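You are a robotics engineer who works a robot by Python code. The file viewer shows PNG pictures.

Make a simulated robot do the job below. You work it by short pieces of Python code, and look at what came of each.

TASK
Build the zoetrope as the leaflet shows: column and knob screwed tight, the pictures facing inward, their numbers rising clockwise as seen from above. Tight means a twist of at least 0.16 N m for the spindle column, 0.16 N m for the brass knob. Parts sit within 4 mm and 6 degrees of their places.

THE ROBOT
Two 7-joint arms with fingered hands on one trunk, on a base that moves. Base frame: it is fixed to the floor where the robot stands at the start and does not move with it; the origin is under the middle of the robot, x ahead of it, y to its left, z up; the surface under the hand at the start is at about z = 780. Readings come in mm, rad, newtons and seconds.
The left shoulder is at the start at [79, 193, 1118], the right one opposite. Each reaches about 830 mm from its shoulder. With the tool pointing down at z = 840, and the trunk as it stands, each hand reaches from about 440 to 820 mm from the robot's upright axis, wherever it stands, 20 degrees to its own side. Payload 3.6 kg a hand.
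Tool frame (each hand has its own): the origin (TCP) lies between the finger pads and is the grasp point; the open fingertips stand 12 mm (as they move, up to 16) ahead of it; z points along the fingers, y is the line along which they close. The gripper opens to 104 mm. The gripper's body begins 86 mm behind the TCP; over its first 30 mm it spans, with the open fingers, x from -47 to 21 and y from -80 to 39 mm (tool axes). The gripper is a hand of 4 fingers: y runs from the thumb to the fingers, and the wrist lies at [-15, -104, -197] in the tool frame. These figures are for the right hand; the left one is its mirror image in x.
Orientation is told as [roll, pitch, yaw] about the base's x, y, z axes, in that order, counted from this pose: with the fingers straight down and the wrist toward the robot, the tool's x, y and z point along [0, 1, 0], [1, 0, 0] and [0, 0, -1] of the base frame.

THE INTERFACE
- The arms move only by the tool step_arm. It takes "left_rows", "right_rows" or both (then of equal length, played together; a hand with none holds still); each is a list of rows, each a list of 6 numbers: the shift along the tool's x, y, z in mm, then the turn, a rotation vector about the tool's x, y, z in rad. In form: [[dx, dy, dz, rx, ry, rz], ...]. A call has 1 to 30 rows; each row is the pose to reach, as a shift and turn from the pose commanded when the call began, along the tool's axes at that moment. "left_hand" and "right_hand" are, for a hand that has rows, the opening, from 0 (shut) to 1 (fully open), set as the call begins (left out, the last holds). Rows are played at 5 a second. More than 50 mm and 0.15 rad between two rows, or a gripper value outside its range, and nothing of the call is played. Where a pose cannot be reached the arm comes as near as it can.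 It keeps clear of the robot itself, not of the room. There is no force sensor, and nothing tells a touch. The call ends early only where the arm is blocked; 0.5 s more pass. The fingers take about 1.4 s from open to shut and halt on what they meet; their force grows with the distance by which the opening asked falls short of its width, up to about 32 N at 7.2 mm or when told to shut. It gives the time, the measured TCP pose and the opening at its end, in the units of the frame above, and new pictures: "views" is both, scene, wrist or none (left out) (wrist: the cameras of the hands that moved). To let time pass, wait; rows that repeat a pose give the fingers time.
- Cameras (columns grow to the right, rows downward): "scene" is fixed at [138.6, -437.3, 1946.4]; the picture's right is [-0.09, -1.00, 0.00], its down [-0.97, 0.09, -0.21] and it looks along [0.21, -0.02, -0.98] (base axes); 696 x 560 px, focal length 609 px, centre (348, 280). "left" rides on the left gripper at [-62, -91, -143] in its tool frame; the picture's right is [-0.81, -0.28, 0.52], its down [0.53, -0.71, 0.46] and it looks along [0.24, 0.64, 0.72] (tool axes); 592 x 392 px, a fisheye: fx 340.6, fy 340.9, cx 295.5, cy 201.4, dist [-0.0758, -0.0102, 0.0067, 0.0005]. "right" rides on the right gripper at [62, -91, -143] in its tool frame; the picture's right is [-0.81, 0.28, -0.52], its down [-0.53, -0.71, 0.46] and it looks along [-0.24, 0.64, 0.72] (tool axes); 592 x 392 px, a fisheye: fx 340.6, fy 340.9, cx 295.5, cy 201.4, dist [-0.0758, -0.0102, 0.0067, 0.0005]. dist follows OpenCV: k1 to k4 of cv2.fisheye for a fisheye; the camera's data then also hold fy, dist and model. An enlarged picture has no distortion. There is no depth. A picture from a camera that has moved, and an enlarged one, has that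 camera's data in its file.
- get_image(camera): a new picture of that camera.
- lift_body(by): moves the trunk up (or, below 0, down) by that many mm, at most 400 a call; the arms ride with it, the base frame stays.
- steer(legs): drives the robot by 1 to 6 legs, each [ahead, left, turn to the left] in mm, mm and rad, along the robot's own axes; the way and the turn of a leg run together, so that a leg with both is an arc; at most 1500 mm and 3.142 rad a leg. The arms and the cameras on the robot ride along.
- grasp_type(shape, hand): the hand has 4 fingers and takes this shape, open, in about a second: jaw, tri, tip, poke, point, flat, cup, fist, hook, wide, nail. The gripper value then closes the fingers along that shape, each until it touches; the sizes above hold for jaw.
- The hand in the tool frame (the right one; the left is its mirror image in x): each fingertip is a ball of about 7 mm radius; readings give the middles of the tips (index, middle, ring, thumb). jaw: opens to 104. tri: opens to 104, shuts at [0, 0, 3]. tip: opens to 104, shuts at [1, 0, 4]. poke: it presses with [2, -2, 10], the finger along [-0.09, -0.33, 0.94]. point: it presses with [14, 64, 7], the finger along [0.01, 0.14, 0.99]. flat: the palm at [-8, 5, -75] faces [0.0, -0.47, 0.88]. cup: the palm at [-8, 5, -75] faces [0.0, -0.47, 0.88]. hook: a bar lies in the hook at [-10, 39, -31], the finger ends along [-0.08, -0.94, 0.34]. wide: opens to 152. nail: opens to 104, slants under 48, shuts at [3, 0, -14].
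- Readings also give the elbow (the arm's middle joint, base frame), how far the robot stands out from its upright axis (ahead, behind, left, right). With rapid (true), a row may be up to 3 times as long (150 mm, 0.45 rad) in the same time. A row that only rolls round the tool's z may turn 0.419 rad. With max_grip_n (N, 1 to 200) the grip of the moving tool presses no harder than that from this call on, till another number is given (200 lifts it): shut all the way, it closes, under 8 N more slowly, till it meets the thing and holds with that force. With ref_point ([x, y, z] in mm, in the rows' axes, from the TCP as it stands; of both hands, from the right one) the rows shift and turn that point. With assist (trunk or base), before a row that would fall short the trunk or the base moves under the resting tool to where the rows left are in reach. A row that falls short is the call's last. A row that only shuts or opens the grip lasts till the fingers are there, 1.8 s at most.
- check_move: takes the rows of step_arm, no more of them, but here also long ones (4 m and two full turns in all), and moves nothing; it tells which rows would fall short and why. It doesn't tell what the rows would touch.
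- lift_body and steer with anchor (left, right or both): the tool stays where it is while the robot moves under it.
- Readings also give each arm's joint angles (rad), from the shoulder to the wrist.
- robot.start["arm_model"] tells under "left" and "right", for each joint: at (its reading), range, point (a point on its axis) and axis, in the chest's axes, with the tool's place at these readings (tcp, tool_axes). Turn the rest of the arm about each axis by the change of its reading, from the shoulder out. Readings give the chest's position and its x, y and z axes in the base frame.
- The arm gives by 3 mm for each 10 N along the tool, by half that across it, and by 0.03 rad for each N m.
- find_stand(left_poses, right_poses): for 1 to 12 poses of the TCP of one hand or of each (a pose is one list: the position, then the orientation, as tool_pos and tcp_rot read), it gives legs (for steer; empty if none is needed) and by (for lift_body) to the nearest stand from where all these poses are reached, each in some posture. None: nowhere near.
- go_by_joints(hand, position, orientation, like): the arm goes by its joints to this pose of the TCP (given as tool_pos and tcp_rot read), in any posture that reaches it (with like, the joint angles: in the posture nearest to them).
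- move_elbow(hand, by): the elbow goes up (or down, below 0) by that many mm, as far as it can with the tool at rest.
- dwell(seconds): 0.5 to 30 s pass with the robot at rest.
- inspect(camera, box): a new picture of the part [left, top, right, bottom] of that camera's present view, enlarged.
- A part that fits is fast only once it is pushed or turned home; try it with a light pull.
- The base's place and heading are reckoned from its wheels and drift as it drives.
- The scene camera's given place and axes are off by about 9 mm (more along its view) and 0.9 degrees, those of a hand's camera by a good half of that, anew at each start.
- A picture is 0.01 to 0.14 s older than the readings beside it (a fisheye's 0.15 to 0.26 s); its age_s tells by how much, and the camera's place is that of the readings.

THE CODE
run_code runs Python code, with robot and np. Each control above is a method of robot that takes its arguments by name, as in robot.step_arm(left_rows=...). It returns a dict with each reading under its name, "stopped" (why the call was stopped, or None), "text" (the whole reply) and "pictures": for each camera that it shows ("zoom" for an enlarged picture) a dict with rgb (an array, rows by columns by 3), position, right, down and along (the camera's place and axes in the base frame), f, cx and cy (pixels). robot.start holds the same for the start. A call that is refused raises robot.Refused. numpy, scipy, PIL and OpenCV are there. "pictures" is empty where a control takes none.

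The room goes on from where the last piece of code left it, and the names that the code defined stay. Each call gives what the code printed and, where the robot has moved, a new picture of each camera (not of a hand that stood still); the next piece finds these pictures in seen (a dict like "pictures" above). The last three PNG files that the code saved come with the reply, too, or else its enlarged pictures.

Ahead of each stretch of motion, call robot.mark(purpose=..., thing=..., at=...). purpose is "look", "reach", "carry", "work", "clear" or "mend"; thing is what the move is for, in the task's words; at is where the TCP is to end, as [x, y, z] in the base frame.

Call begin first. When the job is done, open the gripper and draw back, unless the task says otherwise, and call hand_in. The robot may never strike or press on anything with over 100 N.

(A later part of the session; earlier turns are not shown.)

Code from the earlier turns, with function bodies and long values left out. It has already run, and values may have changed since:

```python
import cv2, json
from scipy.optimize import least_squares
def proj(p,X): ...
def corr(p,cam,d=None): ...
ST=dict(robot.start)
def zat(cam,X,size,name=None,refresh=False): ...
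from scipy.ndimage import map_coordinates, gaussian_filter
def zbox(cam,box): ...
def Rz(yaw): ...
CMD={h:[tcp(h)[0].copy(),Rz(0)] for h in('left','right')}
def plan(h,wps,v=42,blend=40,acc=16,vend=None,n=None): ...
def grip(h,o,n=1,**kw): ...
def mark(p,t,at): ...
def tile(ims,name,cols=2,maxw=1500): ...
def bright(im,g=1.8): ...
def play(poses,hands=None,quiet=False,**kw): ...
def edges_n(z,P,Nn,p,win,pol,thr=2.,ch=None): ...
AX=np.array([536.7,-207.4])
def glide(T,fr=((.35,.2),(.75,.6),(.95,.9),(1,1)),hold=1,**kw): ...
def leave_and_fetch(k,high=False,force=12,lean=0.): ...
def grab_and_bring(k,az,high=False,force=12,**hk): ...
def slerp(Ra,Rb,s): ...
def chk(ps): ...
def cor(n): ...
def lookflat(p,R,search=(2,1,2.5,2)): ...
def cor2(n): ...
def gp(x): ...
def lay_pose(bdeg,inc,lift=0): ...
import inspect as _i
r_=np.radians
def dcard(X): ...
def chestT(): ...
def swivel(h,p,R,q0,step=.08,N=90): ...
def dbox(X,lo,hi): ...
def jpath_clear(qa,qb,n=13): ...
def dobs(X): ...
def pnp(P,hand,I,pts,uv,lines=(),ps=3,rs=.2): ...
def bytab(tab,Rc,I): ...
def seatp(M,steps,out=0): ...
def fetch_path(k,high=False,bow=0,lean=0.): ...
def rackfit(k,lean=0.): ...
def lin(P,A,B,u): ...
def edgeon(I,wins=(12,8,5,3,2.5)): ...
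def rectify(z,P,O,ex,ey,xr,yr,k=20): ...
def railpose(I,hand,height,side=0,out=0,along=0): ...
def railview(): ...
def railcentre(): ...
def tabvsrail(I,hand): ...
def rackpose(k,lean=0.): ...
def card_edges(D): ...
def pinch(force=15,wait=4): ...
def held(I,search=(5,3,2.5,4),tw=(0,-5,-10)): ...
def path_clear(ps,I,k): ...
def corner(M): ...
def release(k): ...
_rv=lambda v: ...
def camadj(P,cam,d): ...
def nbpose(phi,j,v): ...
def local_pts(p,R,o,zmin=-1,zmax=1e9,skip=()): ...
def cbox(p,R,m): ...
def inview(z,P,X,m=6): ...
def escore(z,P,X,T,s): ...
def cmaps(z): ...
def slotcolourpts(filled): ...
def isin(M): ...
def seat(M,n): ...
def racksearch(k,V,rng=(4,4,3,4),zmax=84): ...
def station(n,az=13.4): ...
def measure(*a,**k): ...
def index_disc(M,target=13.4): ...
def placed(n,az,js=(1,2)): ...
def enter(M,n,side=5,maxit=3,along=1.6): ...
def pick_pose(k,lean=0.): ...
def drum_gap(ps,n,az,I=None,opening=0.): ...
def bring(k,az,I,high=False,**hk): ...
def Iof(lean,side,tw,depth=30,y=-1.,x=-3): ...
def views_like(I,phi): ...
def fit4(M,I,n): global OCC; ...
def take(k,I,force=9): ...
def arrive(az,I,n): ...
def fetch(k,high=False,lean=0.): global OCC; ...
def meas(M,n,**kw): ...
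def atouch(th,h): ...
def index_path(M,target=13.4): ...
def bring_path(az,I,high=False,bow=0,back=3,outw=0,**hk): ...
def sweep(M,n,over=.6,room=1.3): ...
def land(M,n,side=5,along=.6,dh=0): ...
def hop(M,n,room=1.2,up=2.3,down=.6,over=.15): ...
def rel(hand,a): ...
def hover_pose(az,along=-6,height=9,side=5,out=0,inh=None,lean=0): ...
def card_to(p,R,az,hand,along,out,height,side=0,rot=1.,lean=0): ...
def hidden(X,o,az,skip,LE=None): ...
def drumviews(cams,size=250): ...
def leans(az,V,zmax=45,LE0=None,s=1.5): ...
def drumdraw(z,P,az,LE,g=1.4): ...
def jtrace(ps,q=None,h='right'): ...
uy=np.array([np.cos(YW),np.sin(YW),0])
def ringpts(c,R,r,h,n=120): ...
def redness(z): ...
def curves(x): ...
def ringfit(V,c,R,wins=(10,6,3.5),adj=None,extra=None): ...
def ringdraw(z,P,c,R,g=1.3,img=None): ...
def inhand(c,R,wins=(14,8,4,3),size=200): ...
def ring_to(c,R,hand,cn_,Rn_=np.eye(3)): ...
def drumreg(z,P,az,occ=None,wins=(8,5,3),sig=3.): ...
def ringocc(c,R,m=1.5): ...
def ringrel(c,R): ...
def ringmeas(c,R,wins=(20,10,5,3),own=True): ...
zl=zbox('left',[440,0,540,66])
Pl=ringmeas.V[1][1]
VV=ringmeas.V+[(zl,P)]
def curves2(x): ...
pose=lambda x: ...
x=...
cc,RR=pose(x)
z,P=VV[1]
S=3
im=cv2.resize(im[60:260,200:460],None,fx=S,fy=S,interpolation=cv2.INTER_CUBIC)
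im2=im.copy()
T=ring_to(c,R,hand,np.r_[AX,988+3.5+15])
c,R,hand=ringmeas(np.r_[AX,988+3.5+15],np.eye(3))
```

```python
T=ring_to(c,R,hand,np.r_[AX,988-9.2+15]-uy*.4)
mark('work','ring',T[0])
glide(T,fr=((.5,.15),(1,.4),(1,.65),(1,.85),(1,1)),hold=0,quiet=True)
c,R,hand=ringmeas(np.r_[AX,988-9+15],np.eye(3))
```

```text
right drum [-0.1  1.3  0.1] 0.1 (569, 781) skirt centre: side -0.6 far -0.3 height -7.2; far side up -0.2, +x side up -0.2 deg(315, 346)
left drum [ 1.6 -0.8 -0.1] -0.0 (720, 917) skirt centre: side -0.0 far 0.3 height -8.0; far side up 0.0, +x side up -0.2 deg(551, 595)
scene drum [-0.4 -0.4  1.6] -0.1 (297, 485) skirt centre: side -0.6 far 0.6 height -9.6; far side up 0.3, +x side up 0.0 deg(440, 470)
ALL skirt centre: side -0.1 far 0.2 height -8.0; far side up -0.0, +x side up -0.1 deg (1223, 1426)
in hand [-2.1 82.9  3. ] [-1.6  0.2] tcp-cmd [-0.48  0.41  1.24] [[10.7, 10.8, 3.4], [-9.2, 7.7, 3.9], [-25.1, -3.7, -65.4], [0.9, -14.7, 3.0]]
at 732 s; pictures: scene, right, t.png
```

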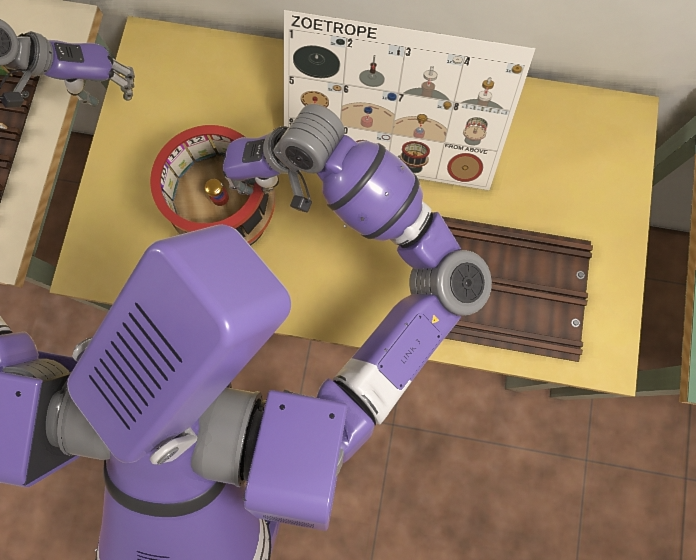

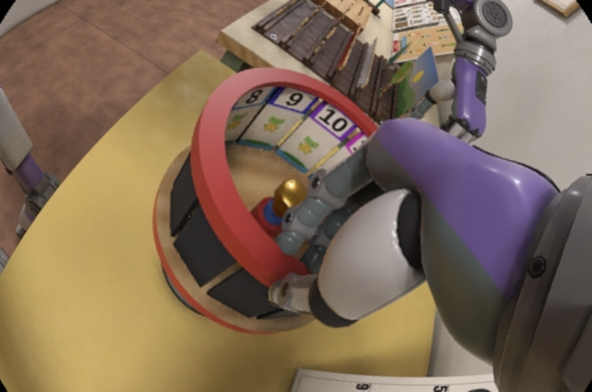

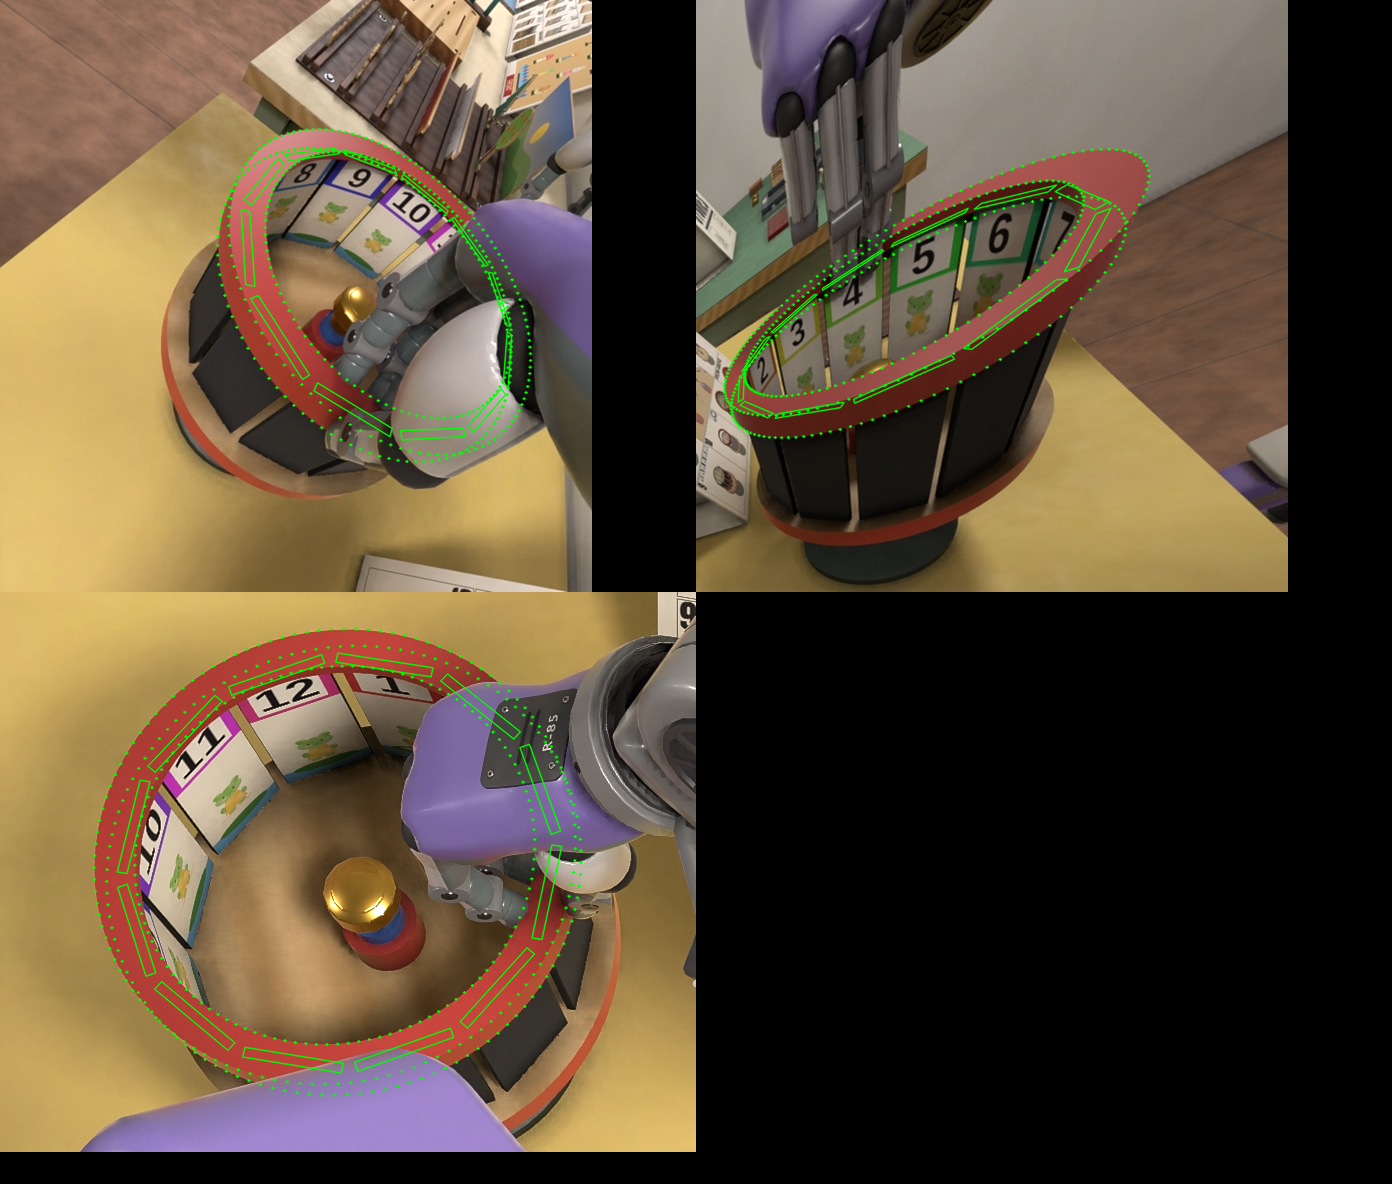

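```python
pc,Rc_=CMD['right']
play({'right':[(pc-[0,0,d],Rc_) for d in(1.2,2.4,2.4)]},quiet=True)
c,R,hand=ringmeas(c-[0,0,1],R,wins=(10,5,3))
```

```text
right drum [-0.2  0.2  0.8] 0.4 (470, 763) skirt centre: side -0.7 far 0.5 height -9.4; far side up 1.1, +x side up 0.2 deg(325, 367)
left drum [ 1.2 -2.5 -1.5] 0.5 (514, 867) skirt centre: side -0.4 far 1.7 height -6.9; far side up 1.3, +x side up 0.1 deg(552, 593)
scene drum [-1.8 -1.3  6.7] 0.0 (279, 450) skirt centre: side -2.1 far 1.7 height -14.3; far side up 1.4, +x side up 0.1 deg(444, 464)
ALL skirt centre: side -0.4 far -0.8 height -8.0; far side up 0.8, +x side up 0.2 deg (944, 1347)
in hand [-1.7 81.2 -1.5] [-1.8 -0.7] tcp-cmd [-0.18  0.41  1.34] [[10.1, 8.7, 2.7], [-9.2, 7.7, 3.9], [-25.1, -3.7, -65.4], [0.9, -14.7, 3.0]]
at 733 s; pictures: scene, t.png
```

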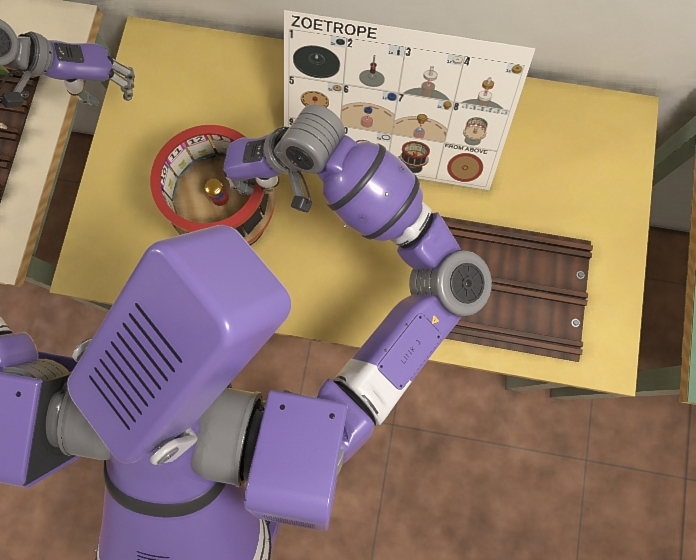

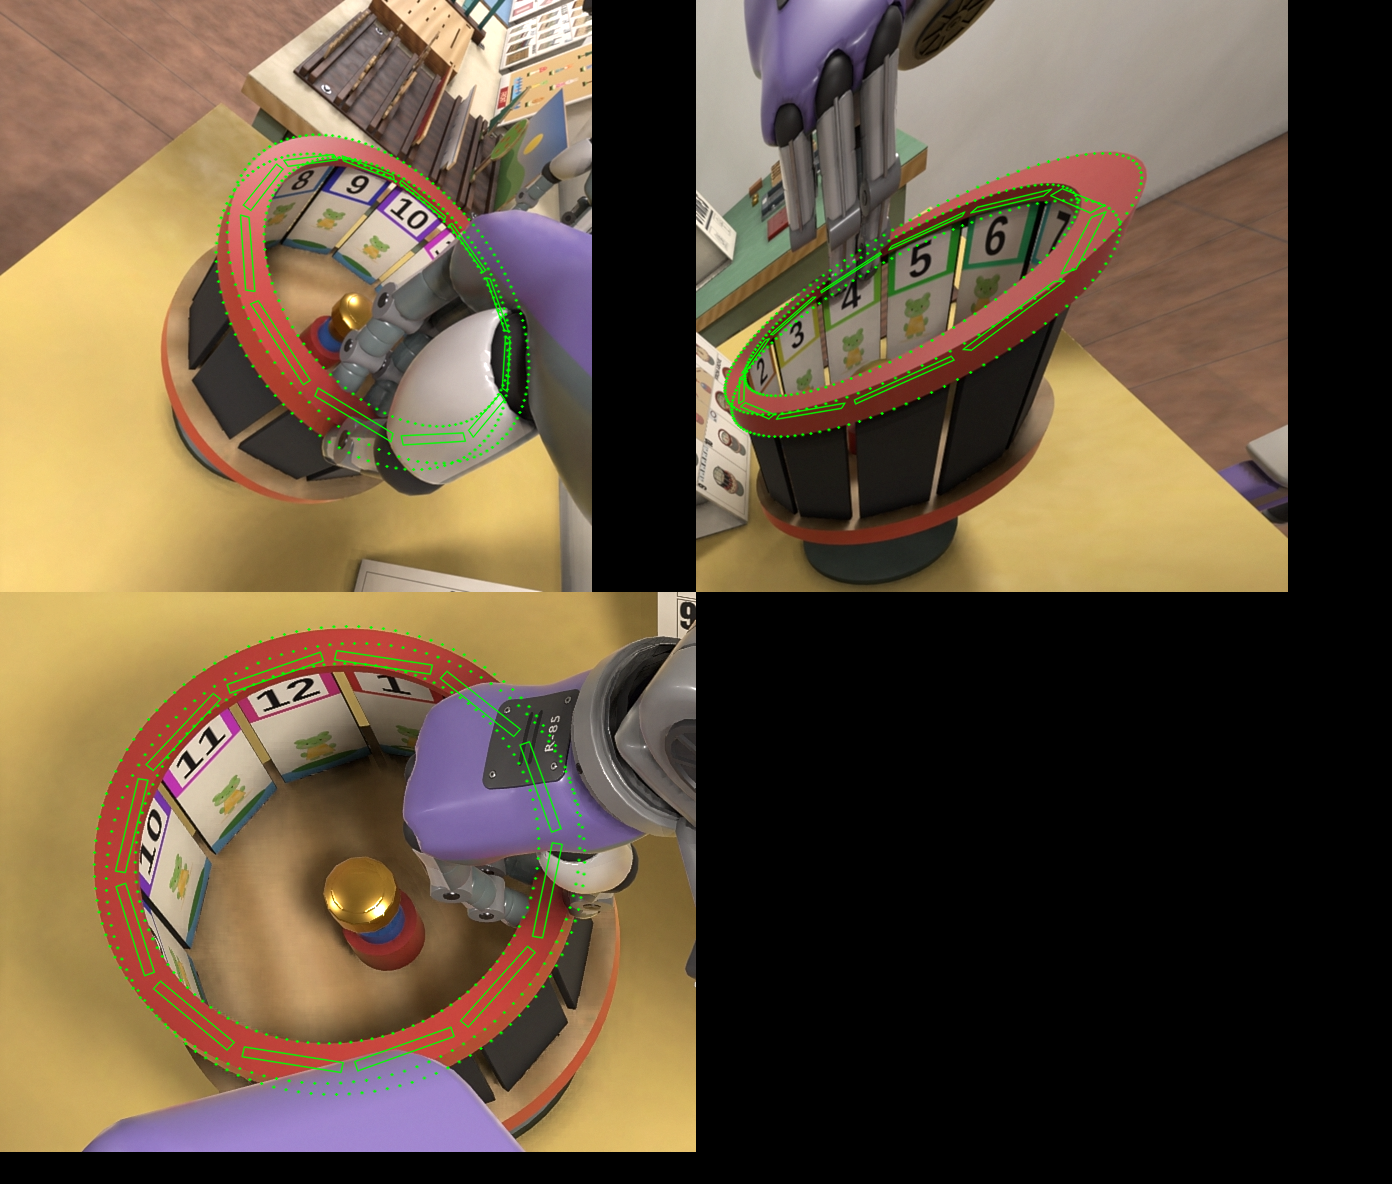

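```python
pc,Rc_=CMD['right'];mark('clear','ring',pc+[0,0,60])
grip('right',.38,quiet=True);print(ST['right_fingertips'])
c,R,hand=ringmeas(np.r_[AX,988-9+15],np.eye(3),wins=(12,6,3))
```

```text
[[8.7, 27.5, 3.9], [-9.0, 27.3, 4.1], [-24.8, -7.5, -55.7], [-0.2, -28.6, 2.9]]
right drum [-2.2  1.8 -0.4] 0.5 (522, 736) skirt centre: side -0.4 far -0.2 height -8.3; far side up -0.0, +x side up 0.1 deg(350, 372)
left drum [ 1.7 -0.3 -0.2] 0.5 (707, 914) skirt centre: side -0.1 far -0.2 height -8.7; far side up -0.0, +x side up -0.1 deg(557, 593)
scene drum [0.1 0.5 0.5] 0.5 (310, 438) skirt centre: side -0.4 far -0.0 height -8.6; far side up 0.0, +x side up 0.0 deg(459, 486)
ALL skirt centre: side -0.3 far 0.1 height -8.6; far side up 0.0, +x side up -0.0 deg (1354, 1446)
in hand [-1.5 83.6 -1.3] [-1.4  0.2] tcp-cmd [ 0.32 -0.79 -0.26] [[8.7, 27.5, 3.9], [-9.0, 27.3, 4.1], [-24.8, -7.5, -55.7], [-0.2, -28.6, 2.9]]
at 734 s; pictures: scene, right, t.png
```

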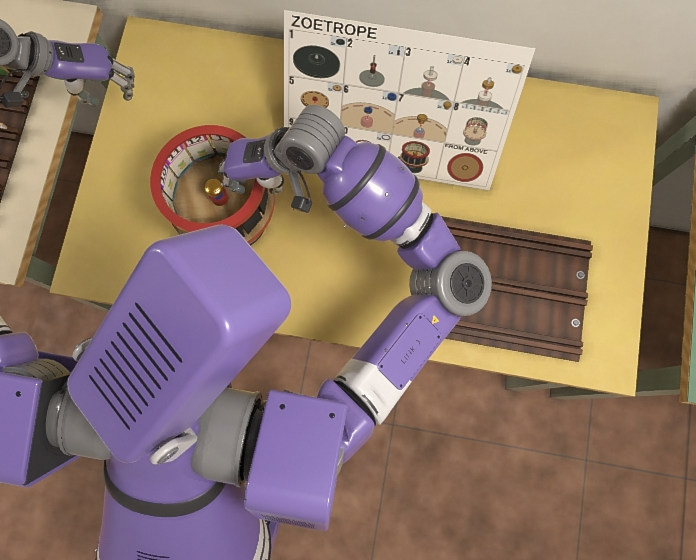

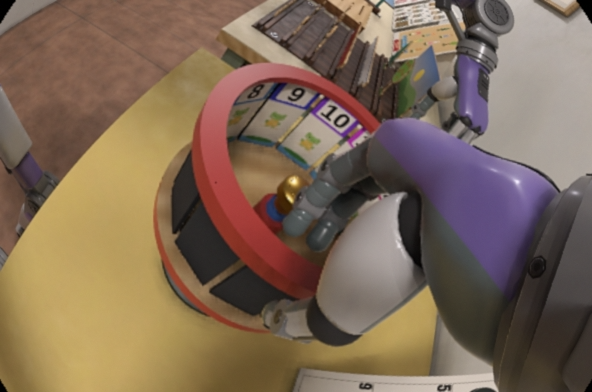

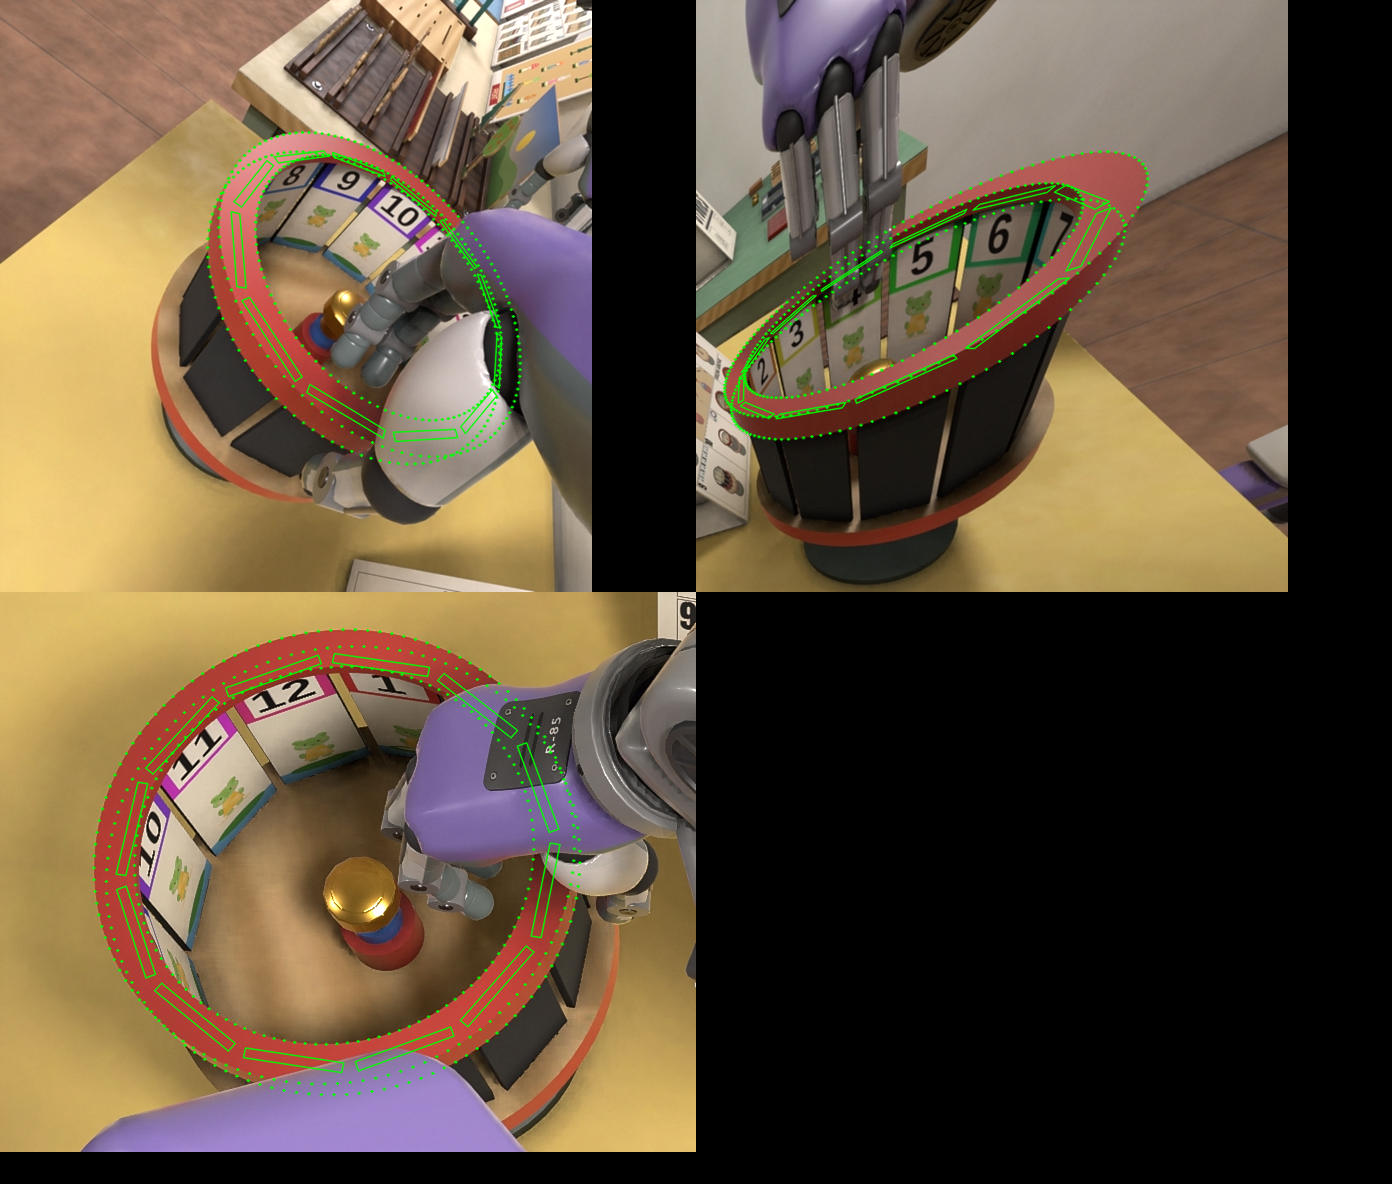

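```python
pc,Rc_=CMD['right'];end=np.r_[pc[:2]-uy[:2]*150,1045]
ps=plan('right',[(pc+[0,0,52],Rc_),(end,Rc_)],v=40,acc=13,blend=[22],vend=6);print(len(ps),chk(ps))
mark('clear','ring',end);play({'right':ps},quiet=True);print(ST['right_fingertips'],ST['right_width'],ST['left_width'])
AZ=r_(17.3)
c,R,hand=ringmeas(np.r_[AX,988-9+15],np.eye(3),wins=(12,6,3))
tile([bright(z['rgb'],1.3) for z,P in ringmeas.V],'u')
```

```text
8 every row is in reach
[[8.7, 27.5, 3.9], [-9.0, 27.3, 4.1], [-24.8, -7.5, -55.7], [-0.2, -28.6, 2.9]] 39.3 44.0
right drum [-3.4 -1.6  0.5] 0.1 (701, 944) skirt centre: side -0.4 far -0.8 height -8.0; far side up -0.1, +x side up 0.1 deg(419, 432)
left drum [ 1.8 -0.4 -0.2] -0.0 (732, 943) skirt centre: side -0.1 far -0.2 height -8.7; far side up -0.0, +x side up -0.1 deg(592, 639)
scene drum [0.1 0.4 0.6] -0.0 (338, 478) skirt centre: side -0.5 far 0.1 height -9.0; far side up 0.1, +x side up -0.0 deg(527, 561)
ALL skirt centre: side -0.3 far 0.1 height -8.5; far side up 0.0, +x side up -0.0 deg (1533, 1620)
in hand [ -1.5 230.7  54.2] [-1.3 -0.1] tcp-cmd [ 0.41 -0.05  0.  ] [[8.7, 27.5, 3.9], [-9.0, 27.3, 4.1], [-24.8, -7.5, -55.7], [-0.2, -28.6, 2.9]]
at 736 s; pictures: scene, right, t.png, u.png
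```

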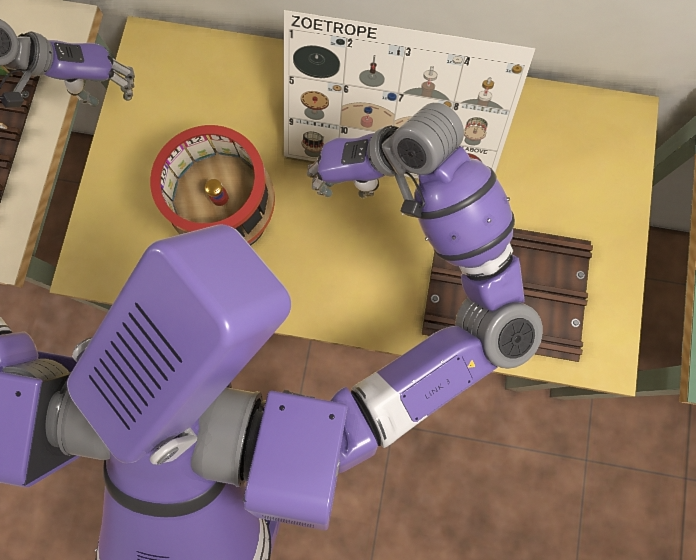

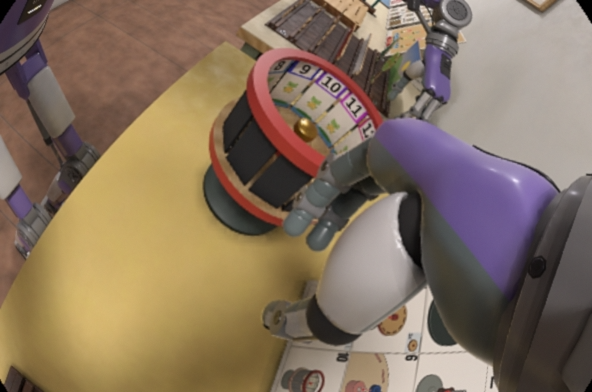

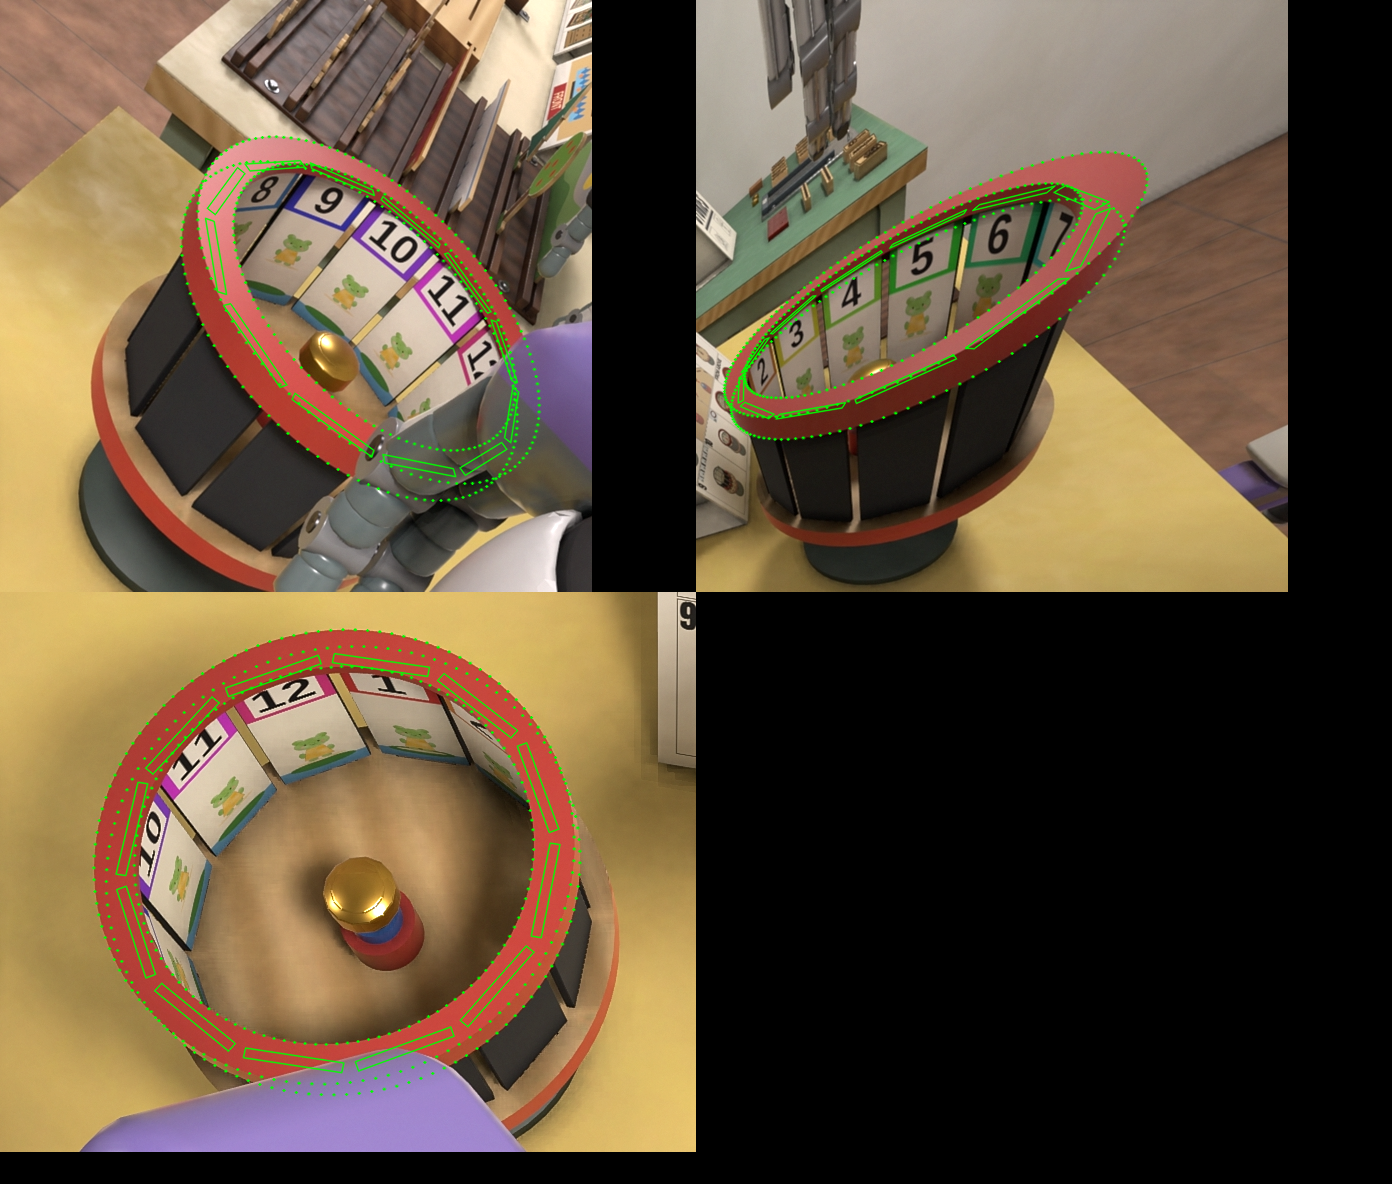

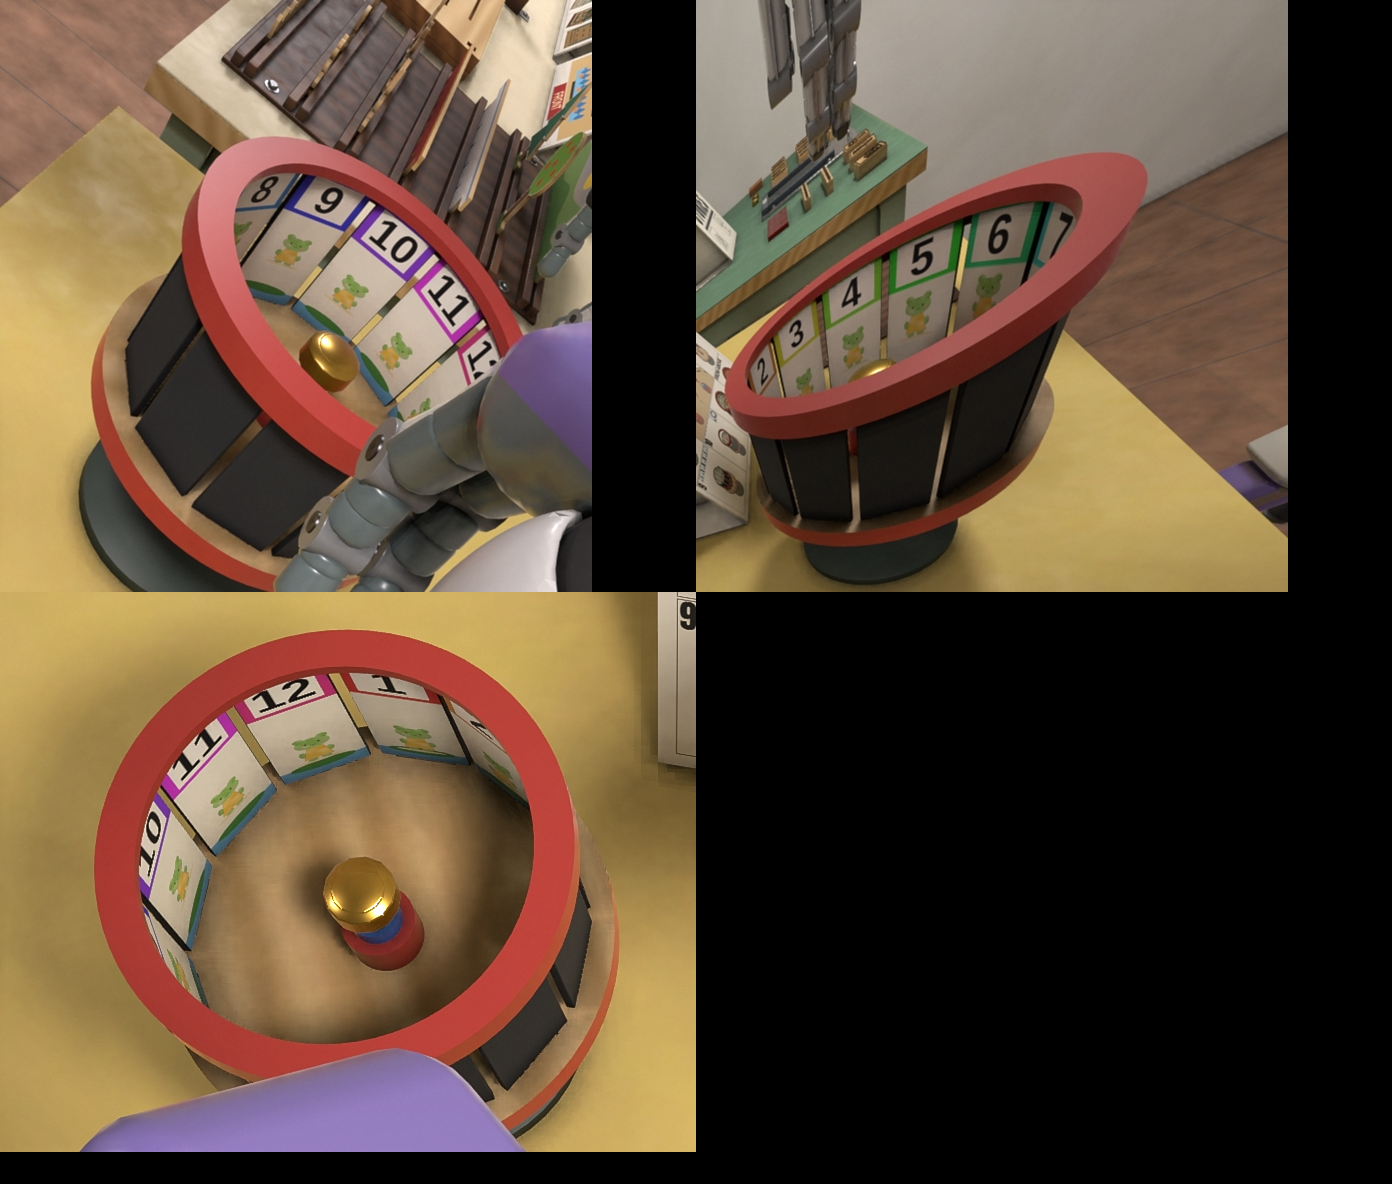

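Request:
hand_in()

```text
Handed in.
```

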